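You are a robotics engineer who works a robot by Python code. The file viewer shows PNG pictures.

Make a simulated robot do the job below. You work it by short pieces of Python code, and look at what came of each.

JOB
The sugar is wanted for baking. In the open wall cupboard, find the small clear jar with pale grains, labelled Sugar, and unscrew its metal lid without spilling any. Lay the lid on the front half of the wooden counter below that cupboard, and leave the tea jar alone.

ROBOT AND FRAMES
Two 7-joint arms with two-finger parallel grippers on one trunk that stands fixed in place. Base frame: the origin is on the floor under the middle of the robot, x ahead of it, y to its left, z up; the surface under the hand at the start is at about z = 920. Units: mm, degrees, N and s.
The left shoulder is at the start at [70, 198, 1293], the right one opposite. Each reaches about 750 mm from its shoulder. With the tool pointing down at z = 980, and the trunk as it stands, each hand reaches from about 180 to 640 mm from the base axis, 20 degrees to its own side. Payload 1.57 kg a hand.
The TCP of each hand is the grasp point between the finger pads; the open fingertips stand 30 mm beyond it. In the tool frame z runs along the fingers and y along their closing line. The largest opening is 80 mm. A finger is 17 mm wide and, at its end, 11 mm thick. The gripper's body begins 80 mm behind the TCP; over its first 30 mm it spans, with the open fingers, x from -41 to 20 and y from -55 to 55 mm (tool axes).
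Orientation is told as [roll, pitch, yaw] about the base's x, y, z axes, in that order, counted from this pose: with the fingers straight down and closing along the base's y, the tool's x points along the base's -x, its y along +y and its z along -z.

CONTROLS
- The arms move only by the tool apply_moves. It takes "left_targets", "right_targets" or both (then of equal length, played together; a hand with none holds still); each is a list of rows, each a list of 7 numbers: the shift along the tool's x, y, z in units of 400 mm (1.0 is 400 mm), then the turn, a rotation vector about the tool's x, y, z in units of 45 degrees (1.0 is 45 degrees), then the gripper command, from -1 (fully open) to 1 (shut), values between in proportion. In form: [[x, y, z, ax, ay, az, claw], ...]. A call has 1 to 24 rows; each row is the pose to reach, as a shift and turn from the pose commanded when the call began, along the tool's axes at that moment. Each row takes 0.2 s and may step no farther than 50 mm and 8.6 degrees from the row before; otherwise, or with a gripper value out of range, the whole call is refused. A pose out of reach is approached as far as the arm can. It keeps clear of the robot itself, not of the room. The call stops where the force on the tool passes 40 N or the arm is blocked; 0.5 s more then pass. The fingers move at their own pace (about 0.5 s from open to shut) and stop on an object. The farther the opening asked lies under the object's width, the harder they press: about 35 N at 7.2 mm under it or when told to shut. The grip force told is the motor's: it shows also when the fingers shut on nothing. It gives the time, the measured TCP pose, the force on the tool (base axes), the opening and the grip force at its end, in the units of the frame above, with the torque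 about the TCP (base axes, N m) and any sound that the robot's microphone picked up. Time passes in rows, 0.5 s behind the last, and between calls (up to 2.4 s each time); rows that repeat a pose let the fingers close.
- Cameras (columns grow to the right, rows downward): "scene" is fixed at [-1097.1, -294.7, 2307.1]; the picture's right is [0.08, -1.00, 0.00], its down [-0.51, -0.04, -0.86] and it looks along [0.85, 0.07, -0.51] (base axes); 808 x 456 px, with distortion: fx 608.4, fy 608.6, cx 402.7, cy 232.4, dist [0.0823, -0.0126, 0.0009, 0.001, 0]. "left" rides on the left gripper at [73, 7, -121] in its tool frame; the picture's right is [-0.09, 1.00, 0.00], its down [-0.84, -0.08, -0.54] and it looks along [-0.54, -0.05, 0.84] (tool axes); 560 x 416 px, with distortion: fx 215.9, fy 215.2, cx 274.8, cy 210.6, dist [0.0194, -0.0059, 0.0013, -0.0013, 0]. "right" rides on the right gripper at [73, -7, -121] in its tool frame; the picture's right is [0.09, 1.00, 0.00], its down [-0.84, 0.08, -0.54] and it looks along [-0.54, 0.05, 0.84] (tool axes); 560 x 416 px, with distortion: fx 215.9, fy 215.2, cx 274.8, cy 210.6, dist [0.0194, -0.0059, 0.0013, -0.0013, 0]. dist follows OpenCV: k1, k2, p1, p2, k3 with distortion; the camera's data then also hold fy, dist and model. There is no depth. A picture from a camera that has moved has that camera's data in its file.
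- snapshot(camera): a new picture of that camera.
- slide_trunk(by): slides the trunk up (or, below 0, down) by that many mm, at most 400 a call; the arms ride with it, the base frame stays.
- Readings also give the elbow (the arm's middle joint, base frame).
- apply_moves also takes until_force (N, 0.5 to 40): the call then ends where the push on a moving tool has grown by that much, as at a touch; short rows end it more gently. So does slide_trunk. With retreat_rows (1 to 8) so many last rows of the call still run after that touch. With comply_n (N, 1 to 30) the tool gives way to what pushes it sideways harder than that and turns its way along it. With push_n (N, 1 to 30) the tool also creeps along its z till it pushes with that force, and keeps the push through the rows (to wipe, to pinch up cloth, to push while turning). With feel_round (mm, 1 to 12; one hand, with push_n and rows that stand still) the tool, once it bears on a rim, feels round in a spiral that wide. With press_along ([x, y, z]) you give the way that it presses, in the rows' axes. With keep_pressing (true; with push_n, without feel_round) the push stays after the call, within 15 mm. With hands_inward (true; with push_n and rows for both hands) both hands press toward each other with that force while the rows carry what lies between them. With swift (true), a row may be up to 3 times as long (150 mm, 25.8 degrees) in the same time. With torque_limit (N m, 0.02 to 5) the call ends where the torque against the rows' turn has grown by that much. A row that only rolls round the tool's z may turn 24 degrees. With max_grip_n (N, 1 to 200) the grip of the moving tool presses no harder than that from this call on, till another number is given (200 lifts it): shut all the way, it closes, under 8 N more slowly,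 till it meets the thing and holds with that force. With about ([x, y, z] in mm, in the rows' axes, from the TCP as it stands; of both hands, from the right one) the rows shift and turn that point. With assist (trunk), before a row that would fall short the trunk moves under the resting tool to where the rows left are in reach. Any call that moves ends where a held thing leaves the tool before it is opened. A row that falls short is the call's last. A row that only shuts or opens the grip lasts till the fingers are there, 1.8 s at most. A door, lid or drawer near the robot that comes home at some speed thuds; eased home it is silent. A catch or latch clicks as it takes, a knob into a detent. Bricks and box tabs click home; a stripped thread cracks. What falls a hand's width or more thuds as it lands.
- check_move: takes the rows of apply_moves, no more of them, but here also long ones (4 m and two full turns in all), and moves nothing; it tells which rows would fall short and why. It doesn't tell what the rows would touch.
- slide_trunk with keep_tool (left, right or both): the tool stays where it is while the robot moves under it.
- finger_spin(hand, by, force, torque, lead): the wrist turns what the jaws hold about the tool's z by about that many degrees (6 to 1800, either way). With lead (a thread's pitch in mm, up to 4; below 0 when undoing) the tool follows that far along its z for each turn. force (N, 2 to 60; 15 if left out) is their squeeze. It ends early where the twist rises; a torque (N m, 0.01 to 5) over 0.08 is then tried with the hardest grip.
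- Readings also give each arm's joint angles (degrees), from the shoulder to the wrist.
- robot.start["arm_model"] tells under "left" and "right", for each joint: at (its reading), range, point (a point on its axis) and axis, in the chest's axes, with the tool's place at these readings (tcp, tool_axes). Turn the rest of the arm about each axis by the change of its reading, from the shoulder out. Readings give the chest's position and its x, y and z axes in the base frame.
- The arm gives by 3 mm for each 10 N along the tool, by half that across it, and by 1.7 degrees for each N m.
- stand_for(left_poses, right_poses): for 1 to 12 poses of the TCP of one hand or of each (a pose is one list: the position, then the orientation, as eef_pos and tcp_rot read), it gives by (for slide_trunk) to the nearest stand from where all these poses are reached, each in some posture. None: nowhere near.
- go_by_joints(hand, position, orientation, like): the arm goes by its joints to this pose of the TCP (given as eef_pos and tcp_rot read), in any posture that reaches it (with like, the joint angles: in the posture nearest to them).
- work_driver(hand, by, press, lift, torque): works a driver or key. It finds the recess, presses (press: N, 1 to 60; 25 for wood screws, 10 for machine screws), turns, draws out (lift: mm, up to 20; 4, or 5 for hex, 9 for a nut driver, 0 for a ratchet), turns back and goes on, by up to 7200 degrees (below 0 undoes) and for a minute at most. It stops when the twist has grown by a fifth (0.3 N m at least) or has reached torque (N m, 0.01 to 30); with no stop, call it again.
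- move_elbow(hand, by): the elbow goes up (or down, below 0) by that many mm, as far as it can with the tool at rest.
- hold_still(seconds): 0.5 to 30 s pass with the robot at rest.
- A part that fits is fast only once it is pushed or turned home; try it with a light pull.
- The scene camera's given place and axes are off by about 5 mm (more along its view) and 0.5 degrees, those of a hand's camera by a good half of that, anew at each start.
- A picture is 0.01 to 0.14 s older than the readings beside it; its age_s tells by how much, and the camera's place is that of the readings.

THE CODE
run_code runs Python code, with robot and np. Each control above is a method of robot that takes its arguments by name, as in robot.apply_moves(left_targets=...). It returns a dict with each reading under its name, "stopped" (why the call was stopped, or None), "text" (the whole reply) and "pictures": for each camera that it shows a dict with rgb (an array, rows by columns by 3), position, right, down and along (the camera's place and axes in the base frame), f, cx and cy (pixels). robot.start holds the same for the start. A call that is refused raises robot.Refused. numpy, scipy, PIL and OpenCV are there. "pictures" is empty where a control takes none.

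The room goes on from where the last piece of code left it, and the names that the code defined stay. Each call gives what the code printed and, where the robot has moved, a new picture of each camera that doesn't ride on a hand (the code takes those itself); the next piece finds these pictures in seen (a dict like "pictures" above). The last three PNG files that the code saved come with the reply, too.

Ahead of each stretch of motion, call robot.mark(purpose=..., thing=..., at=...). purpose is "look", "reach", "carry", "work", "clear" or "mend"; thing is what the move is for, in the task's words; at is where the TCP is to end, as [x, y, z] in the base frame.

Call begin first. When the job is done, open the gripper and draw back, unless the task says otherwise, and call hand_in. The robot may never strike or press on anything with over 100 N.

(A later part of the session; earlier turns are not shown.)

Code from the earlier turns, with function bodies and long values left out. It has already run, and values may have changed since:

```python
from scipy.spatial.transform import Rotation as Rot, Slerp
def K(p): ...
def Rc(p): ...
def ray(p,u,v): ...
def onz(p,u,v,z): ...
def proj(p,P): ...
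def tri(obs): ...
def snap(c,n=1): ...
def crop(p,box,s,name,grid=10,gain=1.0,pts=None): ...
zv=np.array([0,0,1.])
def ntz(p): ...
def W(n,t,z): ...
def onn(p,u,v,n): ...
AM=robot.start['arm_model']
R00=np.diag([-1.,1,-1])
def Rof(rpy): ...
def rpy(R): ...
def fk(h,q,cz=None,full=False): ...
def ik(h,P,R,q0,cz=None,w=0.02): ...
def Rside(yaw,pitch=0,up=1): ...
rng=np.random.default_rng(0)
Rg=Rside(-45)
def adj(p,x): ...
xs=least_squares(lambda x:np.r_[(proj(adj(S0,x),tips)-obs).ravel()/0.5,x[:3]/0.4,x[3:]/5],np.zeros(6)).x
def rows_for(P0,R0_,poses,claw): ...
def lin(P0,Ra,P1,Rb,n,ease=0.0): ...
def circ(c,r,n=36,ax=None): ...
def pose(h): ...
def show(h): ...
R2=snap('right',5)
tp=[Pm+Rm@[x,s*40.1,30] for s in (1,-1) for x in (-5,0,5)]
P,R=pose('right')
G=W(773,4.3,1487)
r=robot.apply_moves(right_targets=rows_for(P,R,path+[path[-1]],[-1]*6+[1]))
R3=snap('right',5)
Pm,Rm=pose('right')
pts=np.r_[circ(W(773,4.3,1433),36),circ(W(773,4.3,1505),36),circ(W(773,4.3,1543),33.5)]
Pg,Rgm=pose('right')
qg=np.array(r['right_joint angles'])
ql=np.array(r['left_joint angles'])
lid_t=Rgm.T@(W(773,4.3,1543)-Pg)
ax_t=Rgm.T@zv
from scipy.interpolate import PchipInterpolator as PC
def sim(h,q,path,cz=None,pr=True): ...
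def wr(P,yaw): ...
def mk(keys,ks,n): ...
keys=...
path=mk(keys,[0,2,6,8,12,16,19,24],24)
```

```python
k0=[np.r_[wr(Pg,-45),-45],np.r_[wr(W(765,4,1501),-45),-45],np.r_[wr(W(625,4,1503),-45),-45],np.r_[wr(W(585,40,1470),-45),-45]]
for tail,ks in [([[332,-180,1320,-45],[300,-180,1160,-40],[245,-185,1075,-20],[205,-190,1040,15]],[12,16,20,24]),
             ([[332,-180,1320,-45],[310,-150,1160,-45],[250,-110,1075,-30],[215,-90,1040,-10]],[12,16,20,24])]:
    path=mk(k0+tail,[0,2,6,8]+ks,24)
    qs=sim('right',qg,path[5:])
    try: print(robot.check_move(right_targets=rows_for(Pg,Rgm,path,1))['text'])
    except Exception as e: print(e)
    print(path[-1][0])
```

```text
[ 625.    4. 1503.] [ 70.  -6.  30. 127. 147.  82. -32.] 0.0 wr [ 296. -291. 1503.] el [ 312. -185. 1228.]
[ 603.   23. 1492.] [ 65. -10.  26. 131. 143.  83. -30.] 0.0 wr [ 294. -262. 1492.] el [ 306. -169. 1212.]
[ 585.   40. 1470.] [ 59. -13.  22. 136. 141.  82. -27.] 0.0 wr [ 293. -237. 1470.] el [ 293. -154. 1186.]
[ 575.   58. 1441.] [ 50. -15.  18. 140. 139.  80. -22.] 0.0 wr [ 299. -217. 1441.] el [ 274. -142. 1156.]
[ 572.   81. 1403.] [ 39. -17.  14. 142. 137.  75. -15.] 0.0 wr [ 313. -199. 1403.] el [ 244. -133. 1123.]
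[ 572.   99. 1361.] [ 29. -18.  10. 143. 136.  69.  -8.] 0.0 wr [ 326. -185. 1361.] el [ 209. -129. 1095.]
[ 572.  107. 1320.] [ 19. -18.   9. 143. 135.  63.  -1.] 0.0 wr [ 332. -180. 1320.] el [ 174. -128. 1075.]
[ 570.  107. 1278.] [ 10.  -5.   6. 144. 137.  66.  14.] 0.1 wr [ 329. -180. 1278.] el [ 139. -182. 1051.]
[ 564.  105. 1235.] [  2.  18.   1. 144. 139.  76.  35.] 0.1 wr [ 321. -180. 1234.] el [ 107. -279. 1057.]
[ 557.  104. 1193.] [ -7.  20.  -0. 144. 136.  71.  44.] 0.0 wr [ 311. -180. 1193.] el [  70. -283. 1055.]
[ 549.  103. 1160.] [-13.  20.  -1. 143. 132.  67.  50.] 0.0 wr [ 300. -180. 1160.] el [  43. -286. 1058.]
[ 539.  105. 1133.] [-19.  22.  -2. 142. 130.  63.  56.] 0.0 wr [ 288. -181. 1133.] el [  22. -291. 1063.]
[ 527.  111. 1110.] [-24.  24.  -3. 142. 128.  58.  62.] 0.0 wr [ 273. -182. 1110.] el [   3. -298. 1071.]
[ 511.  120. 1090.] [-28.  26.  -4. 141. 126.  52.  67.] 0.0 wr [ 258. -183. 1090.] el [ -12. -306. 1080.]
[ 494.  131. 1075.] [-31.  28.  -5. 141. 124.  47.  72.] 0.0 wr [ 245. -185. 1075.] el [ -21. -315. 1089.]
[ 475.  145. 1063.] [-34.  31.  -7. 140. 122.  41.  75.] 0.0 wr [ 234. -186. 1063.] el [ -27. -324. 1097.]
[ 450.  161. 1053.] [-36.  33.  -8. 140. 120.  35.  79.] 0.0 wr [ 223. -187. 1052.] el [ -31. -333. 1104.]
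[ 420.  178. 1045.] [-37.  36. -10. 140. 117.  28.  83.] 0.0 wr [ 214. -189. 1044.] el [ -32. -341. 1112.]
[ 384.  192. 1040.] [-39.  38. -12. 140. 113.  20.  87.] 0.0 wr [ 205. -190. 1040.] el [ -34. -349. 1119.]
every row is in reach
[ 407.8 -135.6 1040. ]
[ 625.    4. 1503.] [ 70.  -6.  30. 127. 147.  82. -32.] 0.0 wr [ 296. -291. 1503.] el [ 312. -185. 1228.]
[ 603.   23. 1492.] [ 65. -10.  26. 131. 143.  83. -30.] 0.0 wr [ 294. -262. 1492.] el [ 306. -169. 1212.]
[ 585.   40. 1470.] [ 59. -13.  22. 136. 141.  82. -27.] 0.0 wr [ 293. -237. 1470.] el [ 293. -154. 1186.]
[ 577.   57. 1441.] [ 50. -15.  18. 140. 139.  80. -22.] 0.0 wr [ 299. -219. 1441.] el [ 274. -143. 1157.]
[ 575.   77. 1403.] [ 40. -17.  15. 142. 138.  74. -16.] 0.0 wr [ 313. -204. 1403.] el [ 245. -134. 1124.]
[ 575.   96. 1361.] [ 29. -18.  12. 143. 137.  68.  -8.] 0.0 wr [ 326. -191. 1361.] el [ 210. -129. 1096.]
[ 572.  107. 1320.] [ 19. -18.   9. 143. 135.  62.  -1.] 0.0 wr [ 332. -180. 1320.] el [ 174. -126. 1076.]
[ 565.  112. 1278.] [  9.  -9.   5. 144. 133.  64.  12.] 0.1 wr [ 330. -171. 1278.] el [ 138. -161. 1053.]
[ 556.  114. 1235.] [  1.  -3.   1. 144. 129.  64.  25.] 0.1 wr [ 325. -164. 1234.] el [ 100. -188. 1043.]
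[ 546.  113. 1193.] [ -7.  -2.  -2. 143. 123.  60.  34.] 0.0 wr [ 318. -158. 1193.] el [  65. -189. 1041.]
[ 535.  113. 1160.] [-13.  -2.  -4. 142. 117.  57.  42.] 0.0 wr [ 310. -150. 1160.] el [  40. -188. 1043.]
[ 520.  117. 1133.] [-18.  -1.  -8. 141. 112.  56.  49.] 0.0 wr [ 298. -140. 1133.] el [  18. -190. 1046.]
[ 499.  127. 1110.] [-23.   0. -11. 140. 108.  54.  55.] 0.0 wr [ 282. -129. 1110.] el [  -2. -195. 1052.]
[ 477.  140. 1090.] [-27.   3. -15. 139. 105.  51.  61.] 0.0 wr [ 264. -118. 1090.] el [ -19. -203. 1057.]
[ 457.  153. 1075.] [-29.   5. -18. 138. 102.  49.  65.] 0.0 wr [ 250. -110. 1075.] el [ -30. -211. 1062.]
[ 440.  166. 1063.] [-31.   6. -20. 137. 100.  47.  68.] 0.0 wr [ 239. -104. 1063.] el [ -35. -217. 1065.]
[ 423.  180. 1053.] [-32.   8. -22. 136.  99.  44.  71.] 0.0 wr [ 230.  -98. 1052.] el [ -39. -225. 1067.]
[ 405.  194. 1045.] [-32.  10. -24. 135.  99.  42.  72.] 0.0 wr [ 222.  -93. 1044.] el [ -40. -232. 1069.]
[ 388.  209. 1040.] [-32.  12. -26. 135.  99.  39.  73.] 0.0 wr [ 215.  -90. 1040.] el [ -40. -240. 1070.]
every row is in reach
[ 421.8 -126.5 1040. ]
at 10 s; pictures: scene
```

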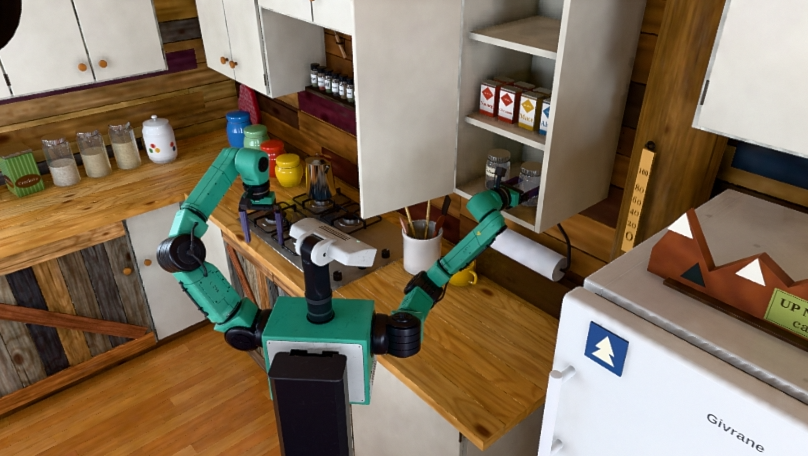

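```python
def Rdown(yaw): return Rot.from_euler('z',yaw,degrees=True).as_matrix()@R00
def mkd(keys,ks,n):
    f=PC(ks,np.array(keys,float)); return [(f(i)[:3],Rdown(f(i)[3])) for i in range(1,n+1)]
tail=[[334,-180,1320,-45],[300,-168,1155,-40],[245,-160,1060,-20],[203,-155,1015,14]]
pathR=mk(k0+tail,[0,2,6,8,12,16,20,24],24)
qsR=sim('right',qg,pathR,pr=False); print(qsR[-1],pathR[-1][0],ntz(pathR[-1][0]))
print(robot.check_move(right_targets=rows_for(Pg,Rgm,pathR,1))['text'])
Pl,Rl=pose('left')
for yaw in (-40,-70):
    pathL=mkd([np.r_[Pl,0],[345,195,1290,yaw*.15],[385,130,1160,yaw*.45],[402,0,1122,yaw*.8],[407,-104,1120,yaw]],[0,7,14,20,24],24)
    qs=sim('left',ql,pathL[1::2])
    print(robot.check_move(left_targets=rows_for(Pl,Rl,pathL,-1))['text'])
```

```text
[-40.   13.7  -5.6 130.5 141.5  -1.3  45.2] [ 406.8 -104.2 1015. ] [ 361.3  213.9 1015. ]
every row is in reach
[  79.  361. 1396.] [   3.  142.   27.   92.  -33.  108. -158.] 0.0 wr [ 311.  199. 1606.] el [  84.  341. 1498.]
[  90.  370. 1352.] [   1.  139.   25.   99.  -36.  100. -158.] 0.0 wr [ 325.  198. 1562.] el [  92.  352. 1489.]
[ 101.  378. 1310.] [  -2.  137.   24.  104.  -40.   93. -158.] 0.0 wr [ 339.  196. 1520.] el [ 103.  359. 1482.]
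[ 113.  384. 1269.] [  -7.  137.   23.  107.  -42.   86. -159.] 0.0 wr [ 351.  192. 1479.] el [ 118.  361. 1477.]
[ 132.  383. 1226.] [ -14.  138.   23.  109.  -44.   78. -160.] 0.0 wr [ 364.  178. 1436.] el [ 140.  355. 1475.]
[ 156.  376. 1187.] [ -22.  142.   25.  110.  -45.   71. -160.] 0.0 wr [ 376.  156. 1397.] el [ 169.  341. 1474.]
[ 180.  364. 1160.] [ -29.  147.   29.  108.  -46.   66. -161.] 0.0 wr [ 385.  130. 1370.] el [ 195.  323. 1471.]
[ 210.  344. 1142.] [ -42.  147.   43.  104.  -54.   69. -155.] 0.0 wr [ 392.   95. 1352.] el [ 233.  318. 1441.]
[ 247.  316. 1128.] [ -66.  147.   69.   97.  -71.   80. -148.] 2.7 wr [ 396.   53. 1339.] el [ 278.  312. 1374.]
[ 284.  284. 1122.] [ -66.  147.   69.  100.  -70.   73. -150.] 35.6 wr [ 383.   48. 1334.] el [ 278.  312. 1374.]
[ 322.  251. 1121.] [ -66.  147.   70.  103.  -70.   66. -152.] 69.4 wr [ 372.   44. 1332.] el [ 278.  312. 1374.]
[ 361.  214. 1120.] [ -66.  147.   70.  105.  -69.   58. -155.] 106.8 wr [ 363.   41. 1329.] el [ 278.  312. 1374.]
left hand would fall short: row 18, 19, 20, 21, 22, 23, 24 (row 18: joint 1, 2 at its end (1 is at the shoulder); short by 7.0 mm and 1.0 degrees; another posture of the arm reaches the last pose; with assist the robot looks for a place from which the rows are in reach)
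[  79.  361. 1396.] [   3.  142.   27.   92.  -33.  108. -159.] 0.0 wr [ 311.  199. 1606.] el [  84.  342. 1498.]
[  90.  370. 1352.] [   1.  139.   26.   98.  -37.  100. -160.] 0.0 wr [ 325.  198. 1562.] el [  93.  353. 1489.]
[ 101.  378. 1310.] [  -3.  137.   25.  103.  -40.   94. -161.] 0.0 wr [ 339.  196. 1520.] el [ 104.  360. 1481.]
[ 113.  384. 1269.] [  -7.  136.   24.  107.  -43.   87. -164.] 0.0 wr [ 351.  192. 1479.] el [ 119.  364. 1474.]
[ 132.  383. 1226.] [ -14.  137.   25.  109.  -46.   79. -167.] 0.0 wr [ 364.  178. 1436.] el [ 142.  359. 1471.]
[ 156.  376. 1187.] [ -23.  141.   27.  110.  -47.   72. -170.] 0.0 wr [ 376.  156. 1397.] el [ 171.  345. 1469.]
[ 180.  364. 1160.] [ -31.  145.   32.  108.  -49.   68. -172.] 0.0 wr [ 385.  130. 1370.] el [ 199.  330. 1462.]
[ 210.  344. 1142.] [ -42.  147.   43.  104.  -54.   69. -172.] 0.0 wr [ 392.   95. 1352.] el [ 233.  319. 1440.]
[ 247.  316. 1128.] [ -66.  147.   69.   97.  -71.   80. -169.] 2.7 wr [ 396.   53. 1339.] el [ 278.  312. 1374.]
[ 284.  284. 1122.] [ -66.  147.   70.  101.  -72.   73. -172.] 36.0 wr [ 379.   46. 1334.] el [ 278.  312. 1374.]
[ 322.  251. 1121.] [ -66.  147.   71.  105.  -74.   66. -172.] 71.5 wr [ 358.   39. 1332.] el [ 278.  312. 1375.]
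[ 361.  214. 1120.] [ -66.  147.   72.  109.  -76.   59. -172.] 110.5 wr [ 340.   35. 1328.] el [ 278.  312. 1375.]
left hand would fall short: row 18, 19, 20, 21, 22, 23, 24 (row 18: joint 1, 2 at its end (1 is at the shoulder); short by 7.0 mm and 1.0 degrees; another posture of the arm reaches the last pose; with assist the robot looks for a place from which the rows are in reach)
at 10 s; pictures: scene
```

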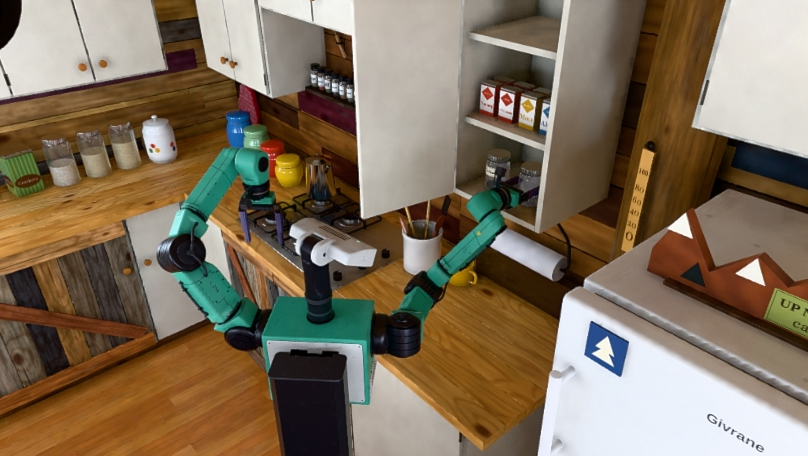

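```python
tail=[[334,-180,1320,-45],[308,-155,1155,-42],[252,-130,1060,-22],[203,-112,1015,2]]
pathR=mk(k0+tail,[0,2,6,8,12,16,20,24],24)
qsR=sim('right',qg,pathR,pr=False); print(qsR[-1],pathR[-1][0],ntz(pathR[-1][0]))
print(robot.check_move(right_targets=rows_for(Pg,Rgm,pathR,1))['text'])
rgl=np.array(AM['left']['range'])
for P,cz in ((np.array([413,-105,1090.]),None),(W(425,195,950),1172)):
    print(P)
    for i in range(14):
        q,e=ik('left',P,Rdown(0),rng.uniform(rgl[:,0],rgl[:,1]),cz)
        if e<2: print(q,fk('left',q,cz,full=True)[2][3])
```

```text
[-44.1 -10.6  -9.5 131.9 107.6  -2.5  58.2] [ 412.9 -104.7 1015. ] [ 366.   217.9 1015. ]
every row is in reach
[ 413. -105. 1090.]
[  63.2   -6.3  -64.2   88.6   59.6 -115.    81.8] [ 294.6  145.1 1192.2]
[ 97.6   1.5 -95.5  90.3  97.6 -84.7  88.1] [ 318.6  176.4 1322.6]
[ 96.6   1.6 -94.5  90.3  96.6 -85.6  88.2] [ 319.1  176.8 1318.6]
[  99.1   -1.4 -101.6   64.5  -76.6   83.4 -115.8] [ 316.8  164.1 1326.1]
[ 438.4 -162.6  950. ]
[  90.2  -20.1  -94.7   34.   -86.    87.5 -126. ] [ 295.    85.5 1170.6]
[ 94.8 -16.5 -98.1  63.4  98.4 -83.6  79.1] [ 301.2  100.1 1187.5]
[ 108.1  -21.7 -114.3   61.2  121.   -72.8   74.3] [ 285.4   81.8 1230.6]
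[  72.8  -23.   -52.2   37.7 -135.8  101.4 -129.7] [ 286.5   79.7 1123. ]
[ 103.5  -23.  -127.2   37.3  -47.7   76.7 -129.1] [ 289.2   79.6 1207.4]
[  66.2  -23.   -63.7   60.    51.6 -106.7   71.8] [ 276.4   77.  1094.5]
at 10 s; pictures: scene
```

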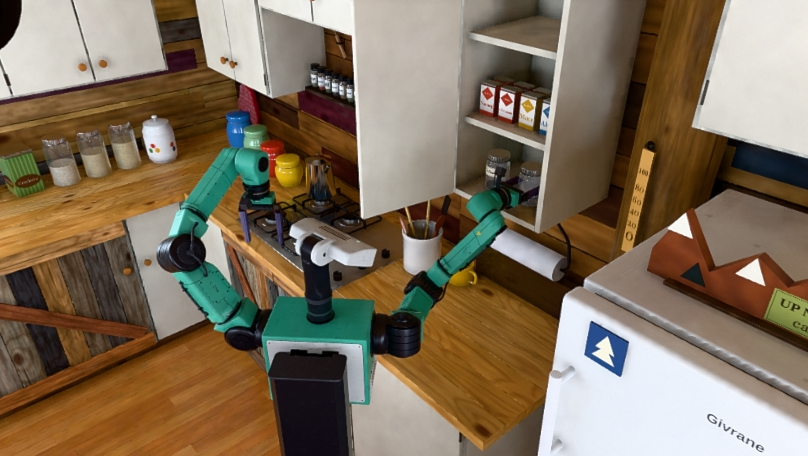

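```python
tail=[[334,-180,1320,-45],[308,-155,1155,-42],[254,-125,1060,-24],[206,-104,1015,-2]]
pathR=mk(k0+tail,[0,2,6,8,12,16,20,24],24)
rows=rows_for(Pg,Rgm,pathR,1)
c=robot.check_move(right_targets=rows)['text'];print(c); assert 'every row' in c
robot.mark(purpose='carry',thing='sugar jar',at=[float(v) for v in pathR[-1][0]])
r=robot.apply_moves(right_targets=rows); show('right'); print(pathR[-1][0])
R4=snap('right',5)
Pm,Rm=pose('right')
pts=circ(Pm+Rm@lid_t,33.2,ax=(Rm[:,1],Rm[:,2]))
crop(R4,(150,60,400,320),4,'a.png',10,1.2,proj(R4,pts))
```

```text
every row is in reach
right stopped stopped in row 8 (right hand): the held thing left the tool; the commanded pose is now the measured one ntz [ 592.3   32.9 1478.4] xyz [ 442.1 -395.6 1478.4] F [0.3, 0.0, 0.3] M [0.01, 0.02, 0.03] gap 0.1 18.3 q [61.0, -9.7, 23.1, 134.8, 142.7, 84.0, -27.3] el [297.4, -167.6, 1194.0] chest [2.0, -0.5, 1292.4]
   x [-0.001, 0.003, 1.0] z [1.0, 0.0, 0.001] []
[ 415.9 -111.3 1015. ]
at 12 s; pictures: scene, a.png
```

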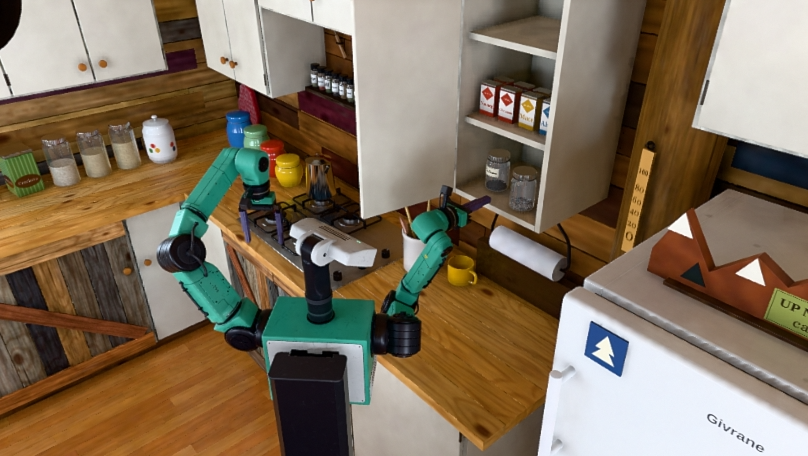

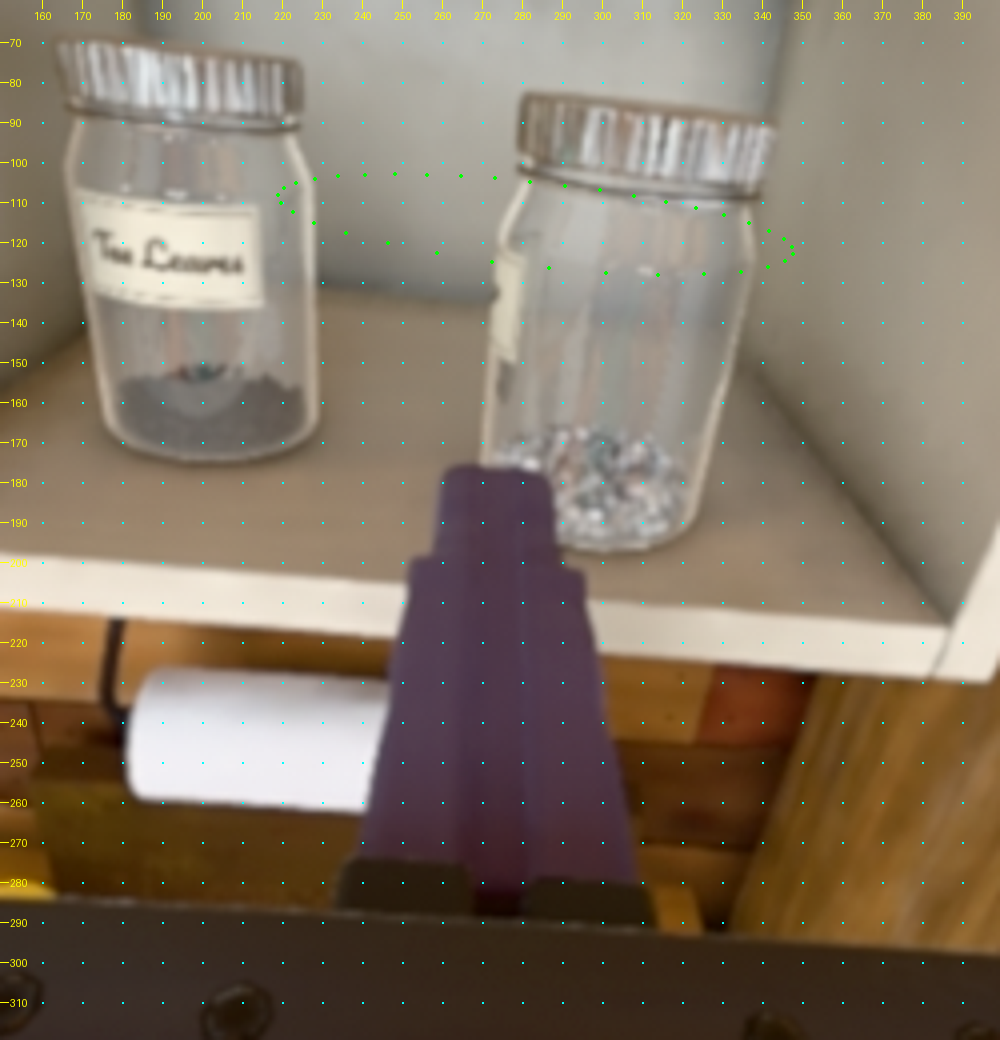

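```python
print(r['text'])
Sb=adj(snap('scene',6),xs)
crop(R4,(0,0,560,416),2,'a.png',40,1.3)
crop(Sb,(440,130,570,245),9,'b.png',10,1.4)
crop(R3,(0,0,560,416),2,'c.png',40,1.5)
for z in (1428,1433,1438): print(z,[ntz(onz(R4,*uv,z)) for uv in [(300,197.5),(200,175),(387,216),(200,202)]])
```

```text
clock: 11.9
left_eef_pos: [295.7, 199.3, 1442.0]
left_tcp_rot: [0.0, 0.2, 0.0]
left_ft_force: [-0.1, -0.1, -0.4]
left_moment: [0.0, -0.01, -0.01]
left_finger_gap: 80.1
left_gripper_force: 0.1
left_joint angles: [4.4, 145.7, 28.4, 83.3, -30.4, 115.4, -158.9]
left_elbow: [75.8, 326.5, 1505.8]
right_eef_pos: [442.1, -395.6, 1478.4]
right_tcp_rot: [102.4, 89.8, -122.6]
right_ft_force: [0.3, 0.0, 0.3]
right_moment: [0.01, 0.02, 0.03]
right_finger_gap: 0.1
right_gripper_force: 18.3
right_joint angles: [61.0, -9.7, 23.1, 134.8, 142.7, 84.0, -27.3]
right_elbow: [297.4, -167.6, 1194.0]
right joints allow a turn about the tool's z of: [40.0, -170.0]
trunk travel left (down, up): [-866.0, 74.0]
chest position: [2.0, -0.5, 1292.4]
chest axes: [[1.0, 0.0, -0.0018], [0.0, 1.0, 0.0], [0.0018, 0.0, 1.0]]
stopped in row 8 (right hand): the held thing left the tool; the commanded pose is now the measured one
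1428 [array([ 697.,   -2., 1428.]), array([ 735.8,  127.2, 1428. ]), array([ 670.9,  -97.5, 1428. ]), array([ 668.7,  108. , 1428. ])]
1433 [array([ 687.9,   -0.3, 1433. ]), array([ 725.1,  123.6, 1433. ]), array([ 662.8,  -91.9, 1433. ]), array([ 660.7,  105.3, 1433. ])]
1438 [array([ 678.7,    1.5, 1438. ]), array([ 714.3,  120.1, 1438. ]), array([ 654.7,  -86.4, 1438. ]), array([ 652.7,  102.5, 1438. ])]
at 12 s; pictures: a.png, b.png, c.png
```

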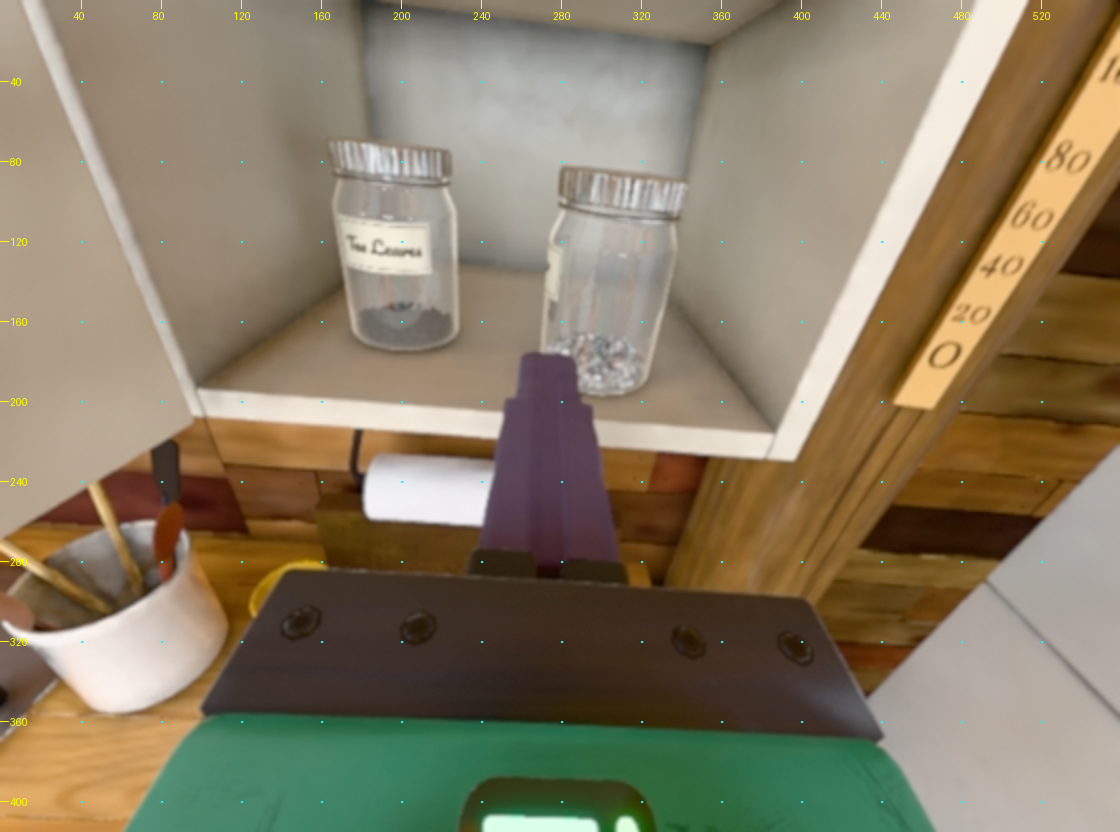

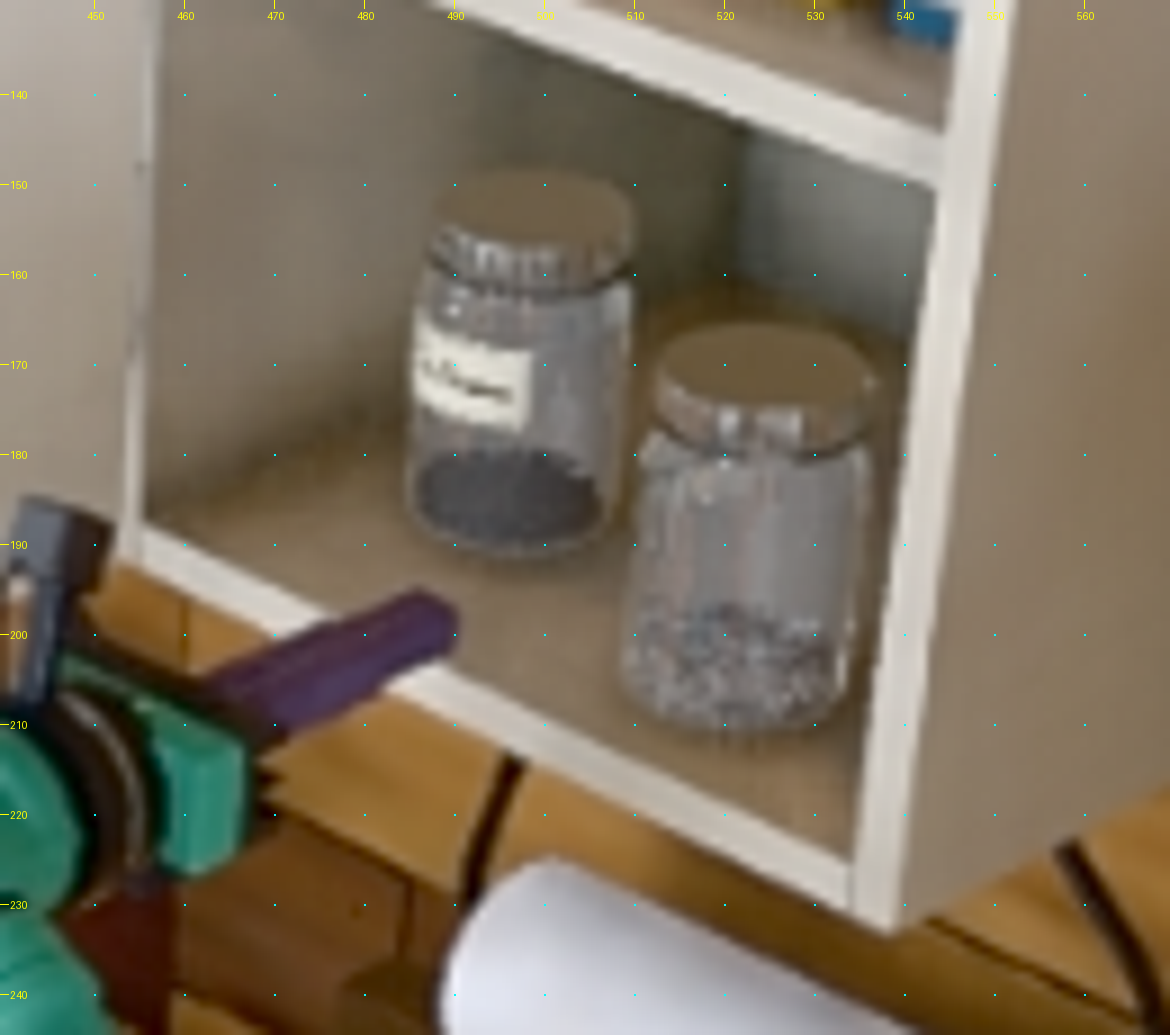

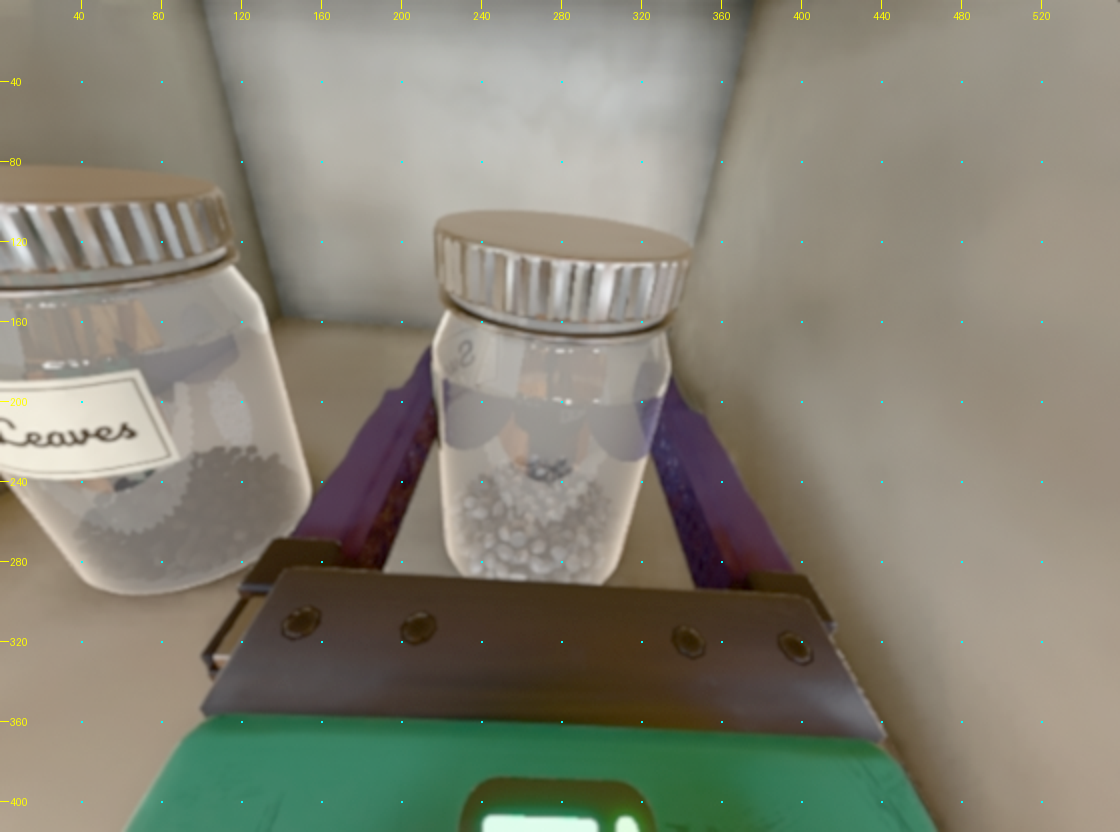

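```python
X,e=tri([(Sb,524.3,170.3),(R4,311.5,87.5)]);print(ntz(X),e)
def jarpts(n,t,z=1433): return np.r_[circ(W(n,t,z),35.5),circ(W(n,t,z+74),35.5),circ(W(n,t,z+110),33.2)]
pts=np.r_[jarpts(723,-4.5),jarpts(773,133)]
crop(R4,(150,60,360,220),6,'a.png',10,1.3,proj(R4,pts))
crop(Sb,(470,140,550,220),12,'b.png',10,1.4,proj(Sb,pts))
```

```text
[ 735.     0.7 1542.2] [1.4, 1.4]
at 12 s; pictures: a.png, b.png
```

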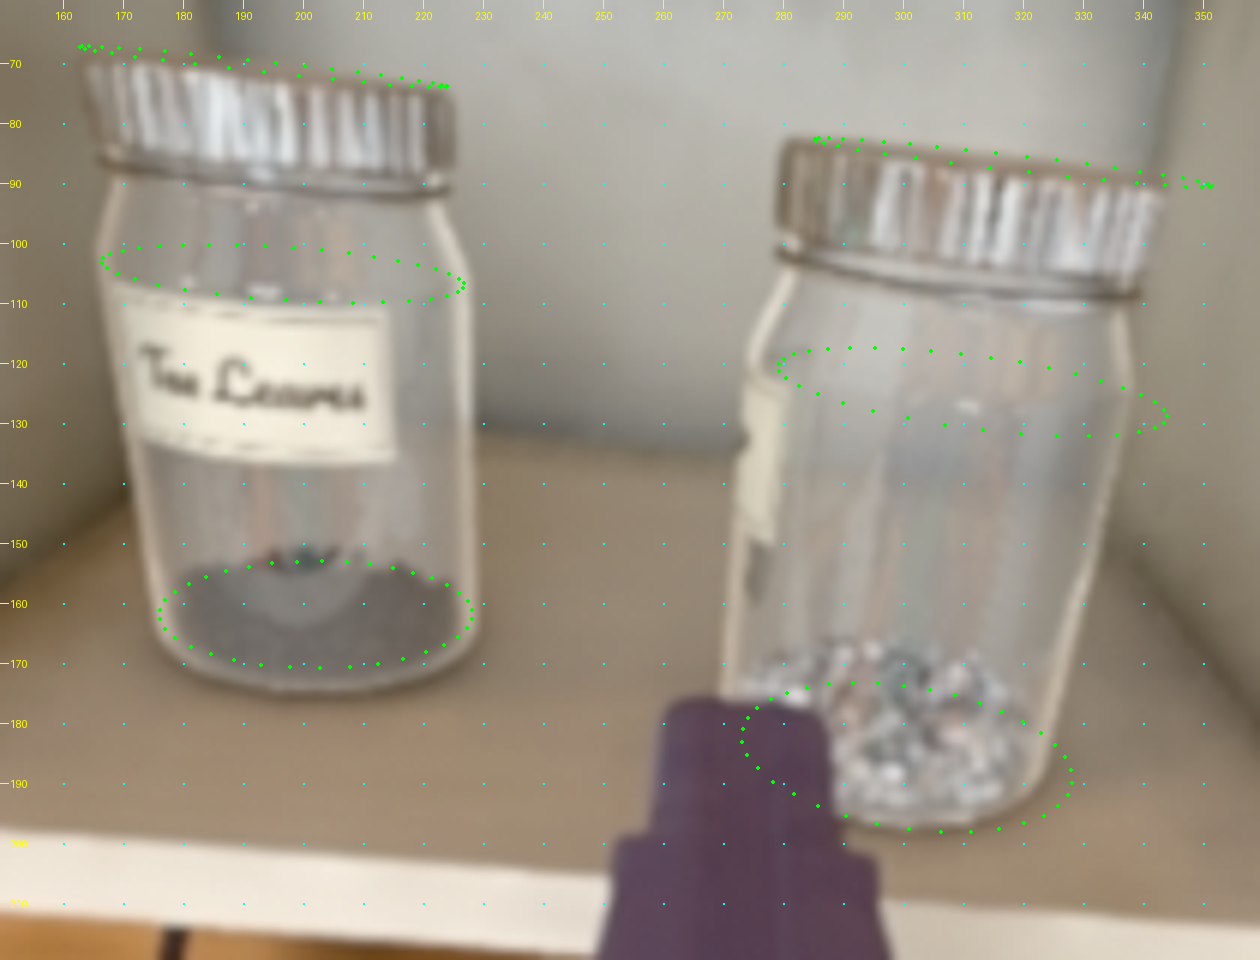

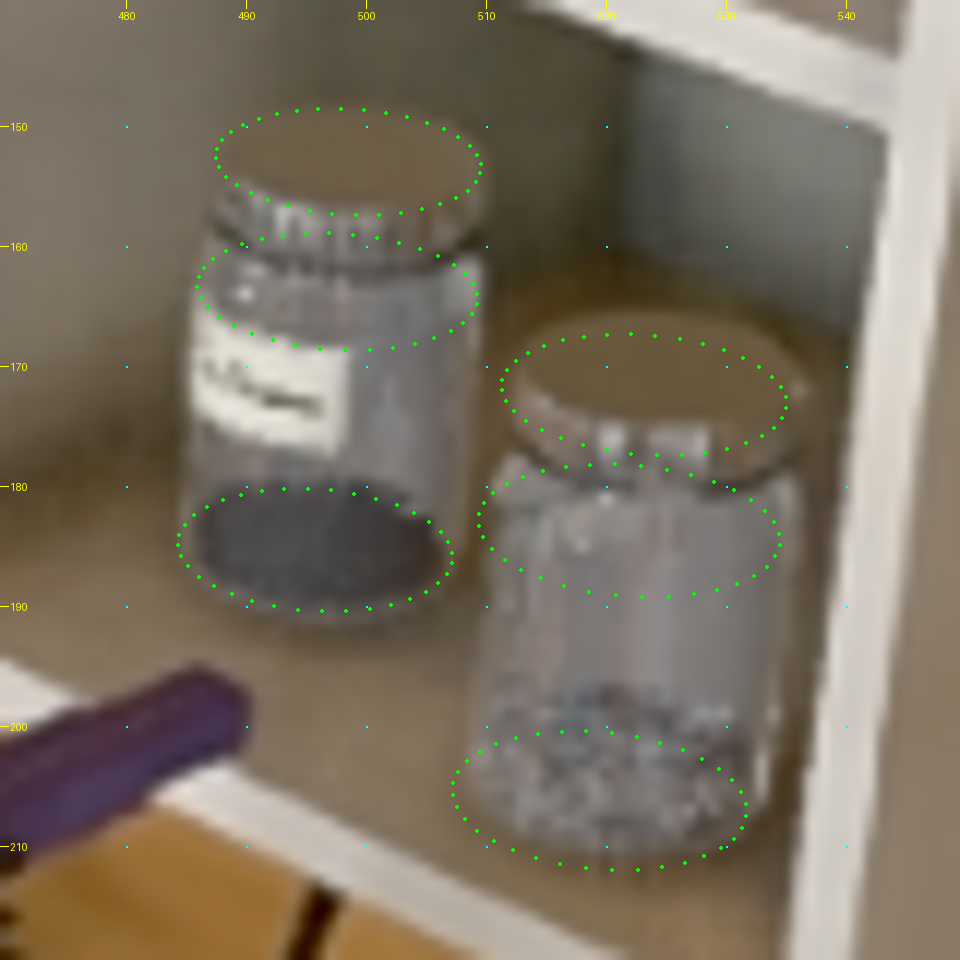

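```python
P,R=pose('right')
robot.mark(purpose='mend',thing='sugar jar',at=[float(v) for v in W(745,0.7,1485)])
r=robot.apply_moves(right_targets=rows_for(P,R,lin(P,R,W(660,0.7,1485),Rg,6,0.6),-1)); show('right')
R5=snap('right',5)
Pm,Rm=pose('right')
tp=[Pm+Rm@[x,s*40.1,30] for s in (1,-1) for x in (-5,0,5)]
crop(R5,(185,80,365,260),6,'a.png',10,1.4,proj(R5,np.r_[jarpts(733,0.7,1432),tp]))
```

```text
right stopped None ntz [ 661.1   -1.2 1484.4] xyz [ 466.6 -468.3 1484.4] F [0.3, -0.1, -0.3] M [0.0, 0.0, -0.04] gap 80.0 0.0 q [66.6, -2.7, 34.8, 122.3, 152.9, 77.0, -30.3] el [309.9, -205.7, 1213.0] chest [2.1, -0.5, 1292.4]
   x [-0.002, -0.001, 1.0] z [1.0, -0.0, 0.002] []
at 14 s; pictures: scene, a.png
```

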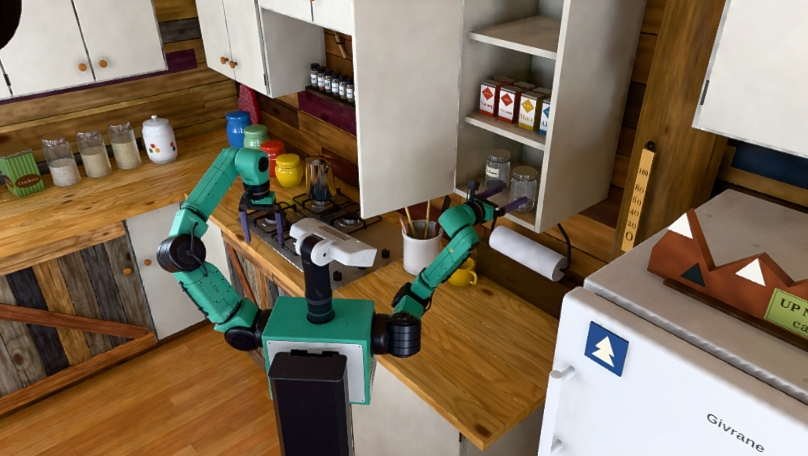

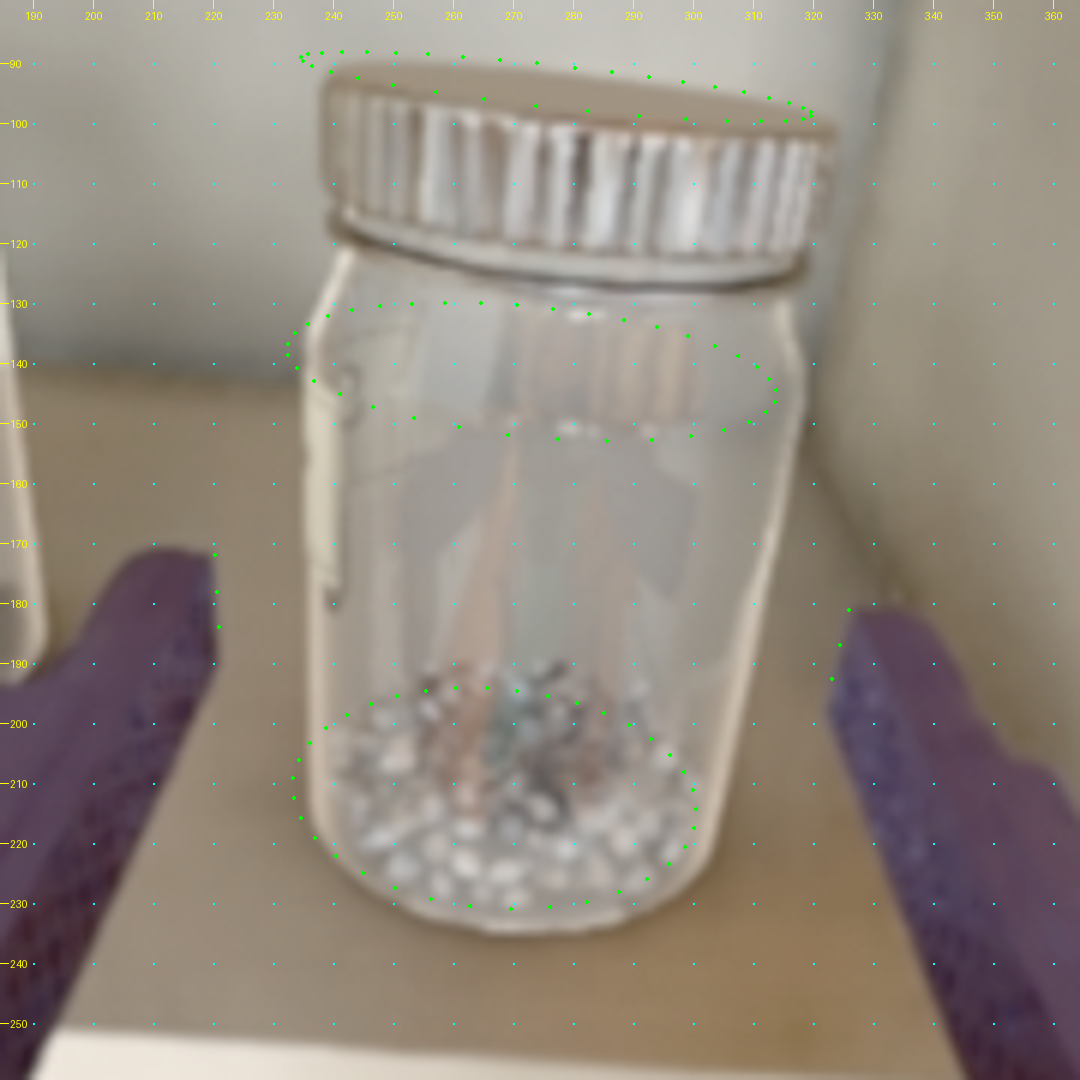

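```python
P,R=pose('right')
G=W(744,-2.2,1485)
path=lin(P,R,G,Rg,7,0.7)
r=robot.apply_moves(right_targets=rows_for(P,R,path+[path[-1]],[-1]*7+[1]),max_grip_n=200); show('right')
Pg,Rgm=pose('right'); R6=snap('right',1)
if r['stopped'] is None and 66<r['right_finger_gap']<73:
    r=robot.apply_moves(right_targets=rows_for(Pg,Rgm,lin(Pg,Rgm,Pg+[0,0,20],Rgm,4,0.7),1)); show('right')
R7=snap('right',4)
crop(R6,(150,60,400,320),3,'a.png',20,1.4);crop(R7,(150,60,400,320),3,'b.png',20,1.4)
```

```text
right stopped None ntz [ 743.5    0.1 1485.1] xyz [ 525.8 -525.6 1485.1] F [-0.2, -0.3, 0.0] M [-0.02, -0.01, 0.03] gap 70.4 35.5 q [72.2, 4.2, 39.4, 101.8, 155.7, 65.1, -28.2] el [313.3, -232.7, 1235.9] chest [3.3, -0.7, 1293.2]
   x [0.007, -0.001, 1.0] z [1.0, -0.002, -0.007] []
right stopped None ntz [ 742.    -1.8 1506.2] xyz [ 523.4 -525.9 1506.2] F [-0.1, 0.3, -3.3] M [-0.01, -0.02, -0.03] gap 70.4 34.8 q [76.1, 5.2, 38.1, 99.2, 153.9, 66.2, -28.1] el [312.5, -237.7, 1253.3] chest [3.2, -0.8, 1293.3]
   x [0.003, -0.001, 1.0] z [1.0, -0.003, -0.003] []
at 19 s; pictures: scene, a.png, b.png
```

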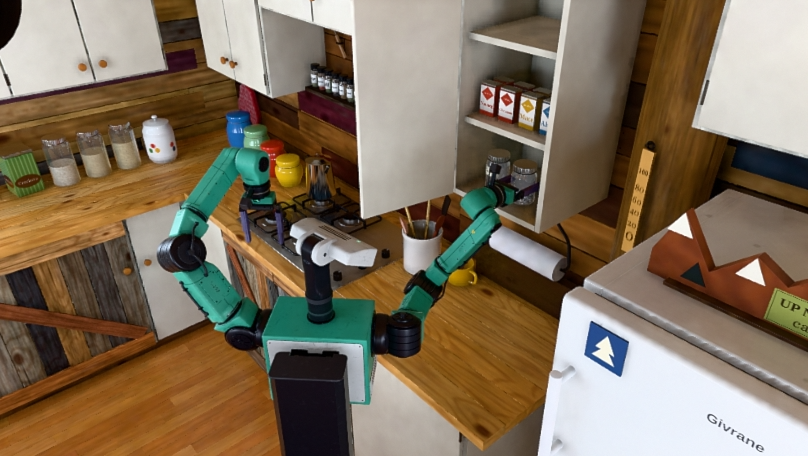

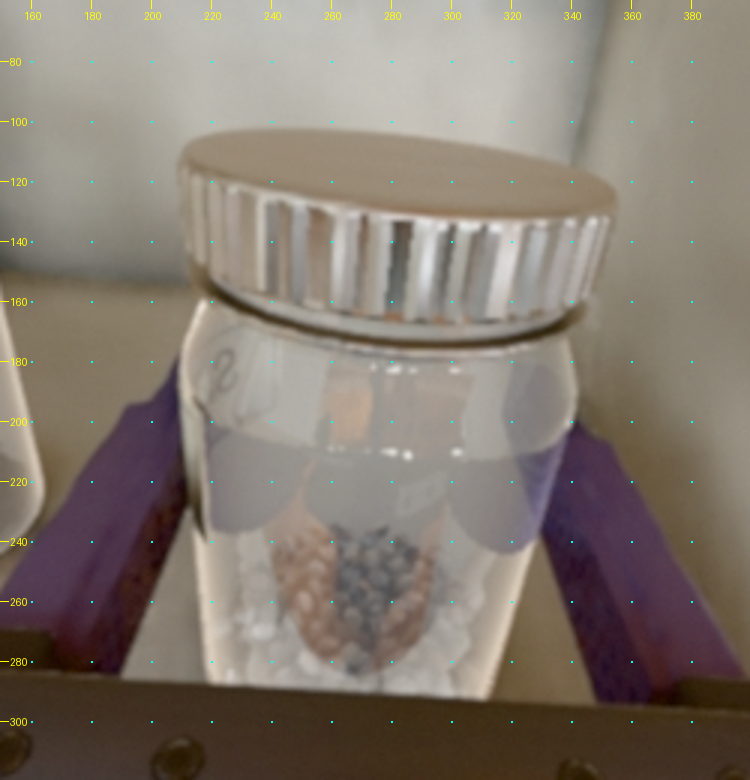

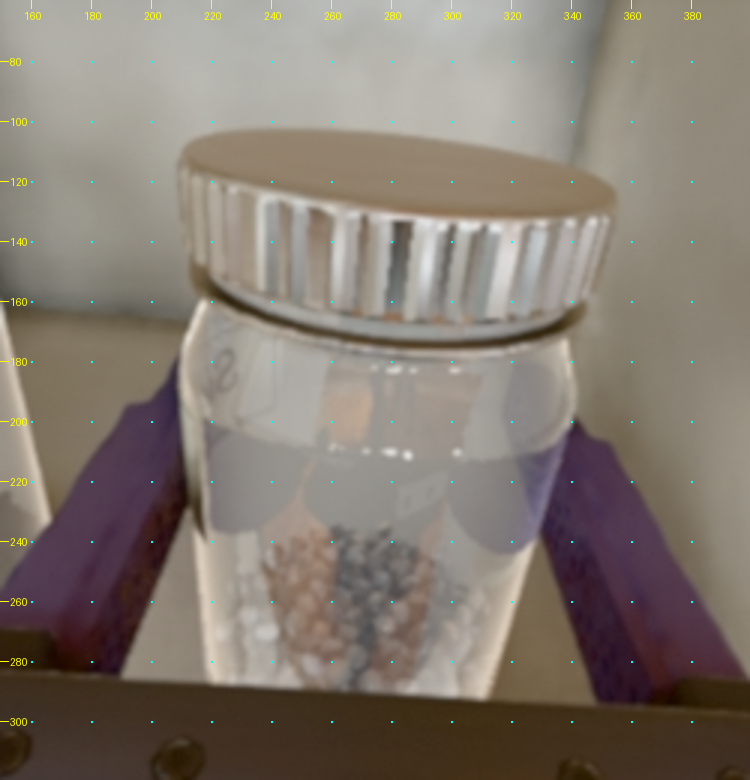

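```python
P,R=pose('right')
robot.mark(purpose='carry',thing='sugar jar',at=[424.,-111.,1015.])
r=robot.apply_moves(right_targets=rows_for(P,R,lin(P,R,W(630,0,1506),R,6,0.0),1),until_force=8); show('right')
R8=snap('right',4)
crop(R8,(150,60,400,320),3,'a.png',20,1.4)
```

```text
right stopped None ntz [ 630.7    0.  1507.9] xyz [ 446.  -446.  1507.9] F [0.2, 0.2, -2.4] M [-0.01, -0.02, -0.02] gap 70.4 35.4 q [70.4, -3.6, 30.3, 125.3, 147.9, 83.3, -31.1] el [316.6, -198.7, 1231.7] chest [2.9, -0.4, 1293.3]
   x [0.003, -0.001, 1.0] z [1.0, -0.002, -0.003] []
at 24 s; pictures: scene, a.png
```

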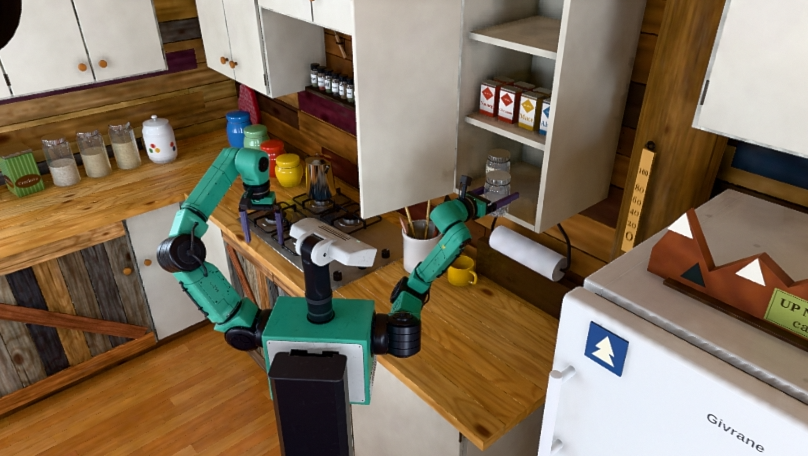

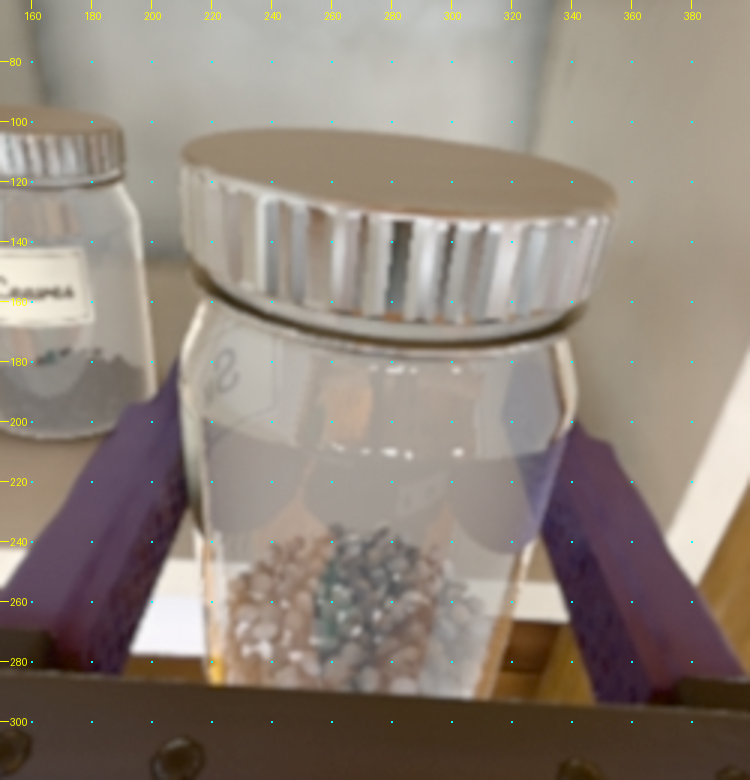

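```python
P,R=pose('right')
keysR=[np.r_[wr(P,-45),-45],np.r_[wr(W(622,3,1507),-45),-45],np.r_[wr(W(588,38,1474),-45),-45],[334,-180,1320,-45],[310,-158,1155,-42],[268,-128,1045,-24],[236,-112,992,-7],[233,-110,985,-5]]
pathR=mk(keysR,[0,1,4,9,14,19,23,24],24)
rows=rows_for(P,R,pathR,1)
c=robot.check_move(right_targets=rows)['text'];print(c); assert 'every row' in c
robot.mark(purpose='carry',thing='sugar jar',at=[float(v) for v in pathR[-1][0]])
r=robot.apply_moves(right_targets=rows); show('right'); print(pathR[-1][0])
R9=snap('right',5)
crop(R9,(150,60,400,320),4,'a.png',10,1.2)
```

```text
every row is in reach
right stopped None ntz [404.8 223.2 980.8] xyz [ 444.1 -128.4  980.8] F [0.3, 0.6, -2.3] M [0.0, -0.03, -0.01] gap 70.3 34.5 q [-30.5, 5.3, -20.1, 120.9, 85.2, 24.9, 88.8] el [-33.1, -212.0, 1063.4] chest [2.8, 1.0, 1292.7]
   x [-0.001, 0.001, 1.0] z [0.765, 0.644, -0.0] []
[ 442.2 -128.3  985. ]
at 30 s; pictures: scene, a.png
```

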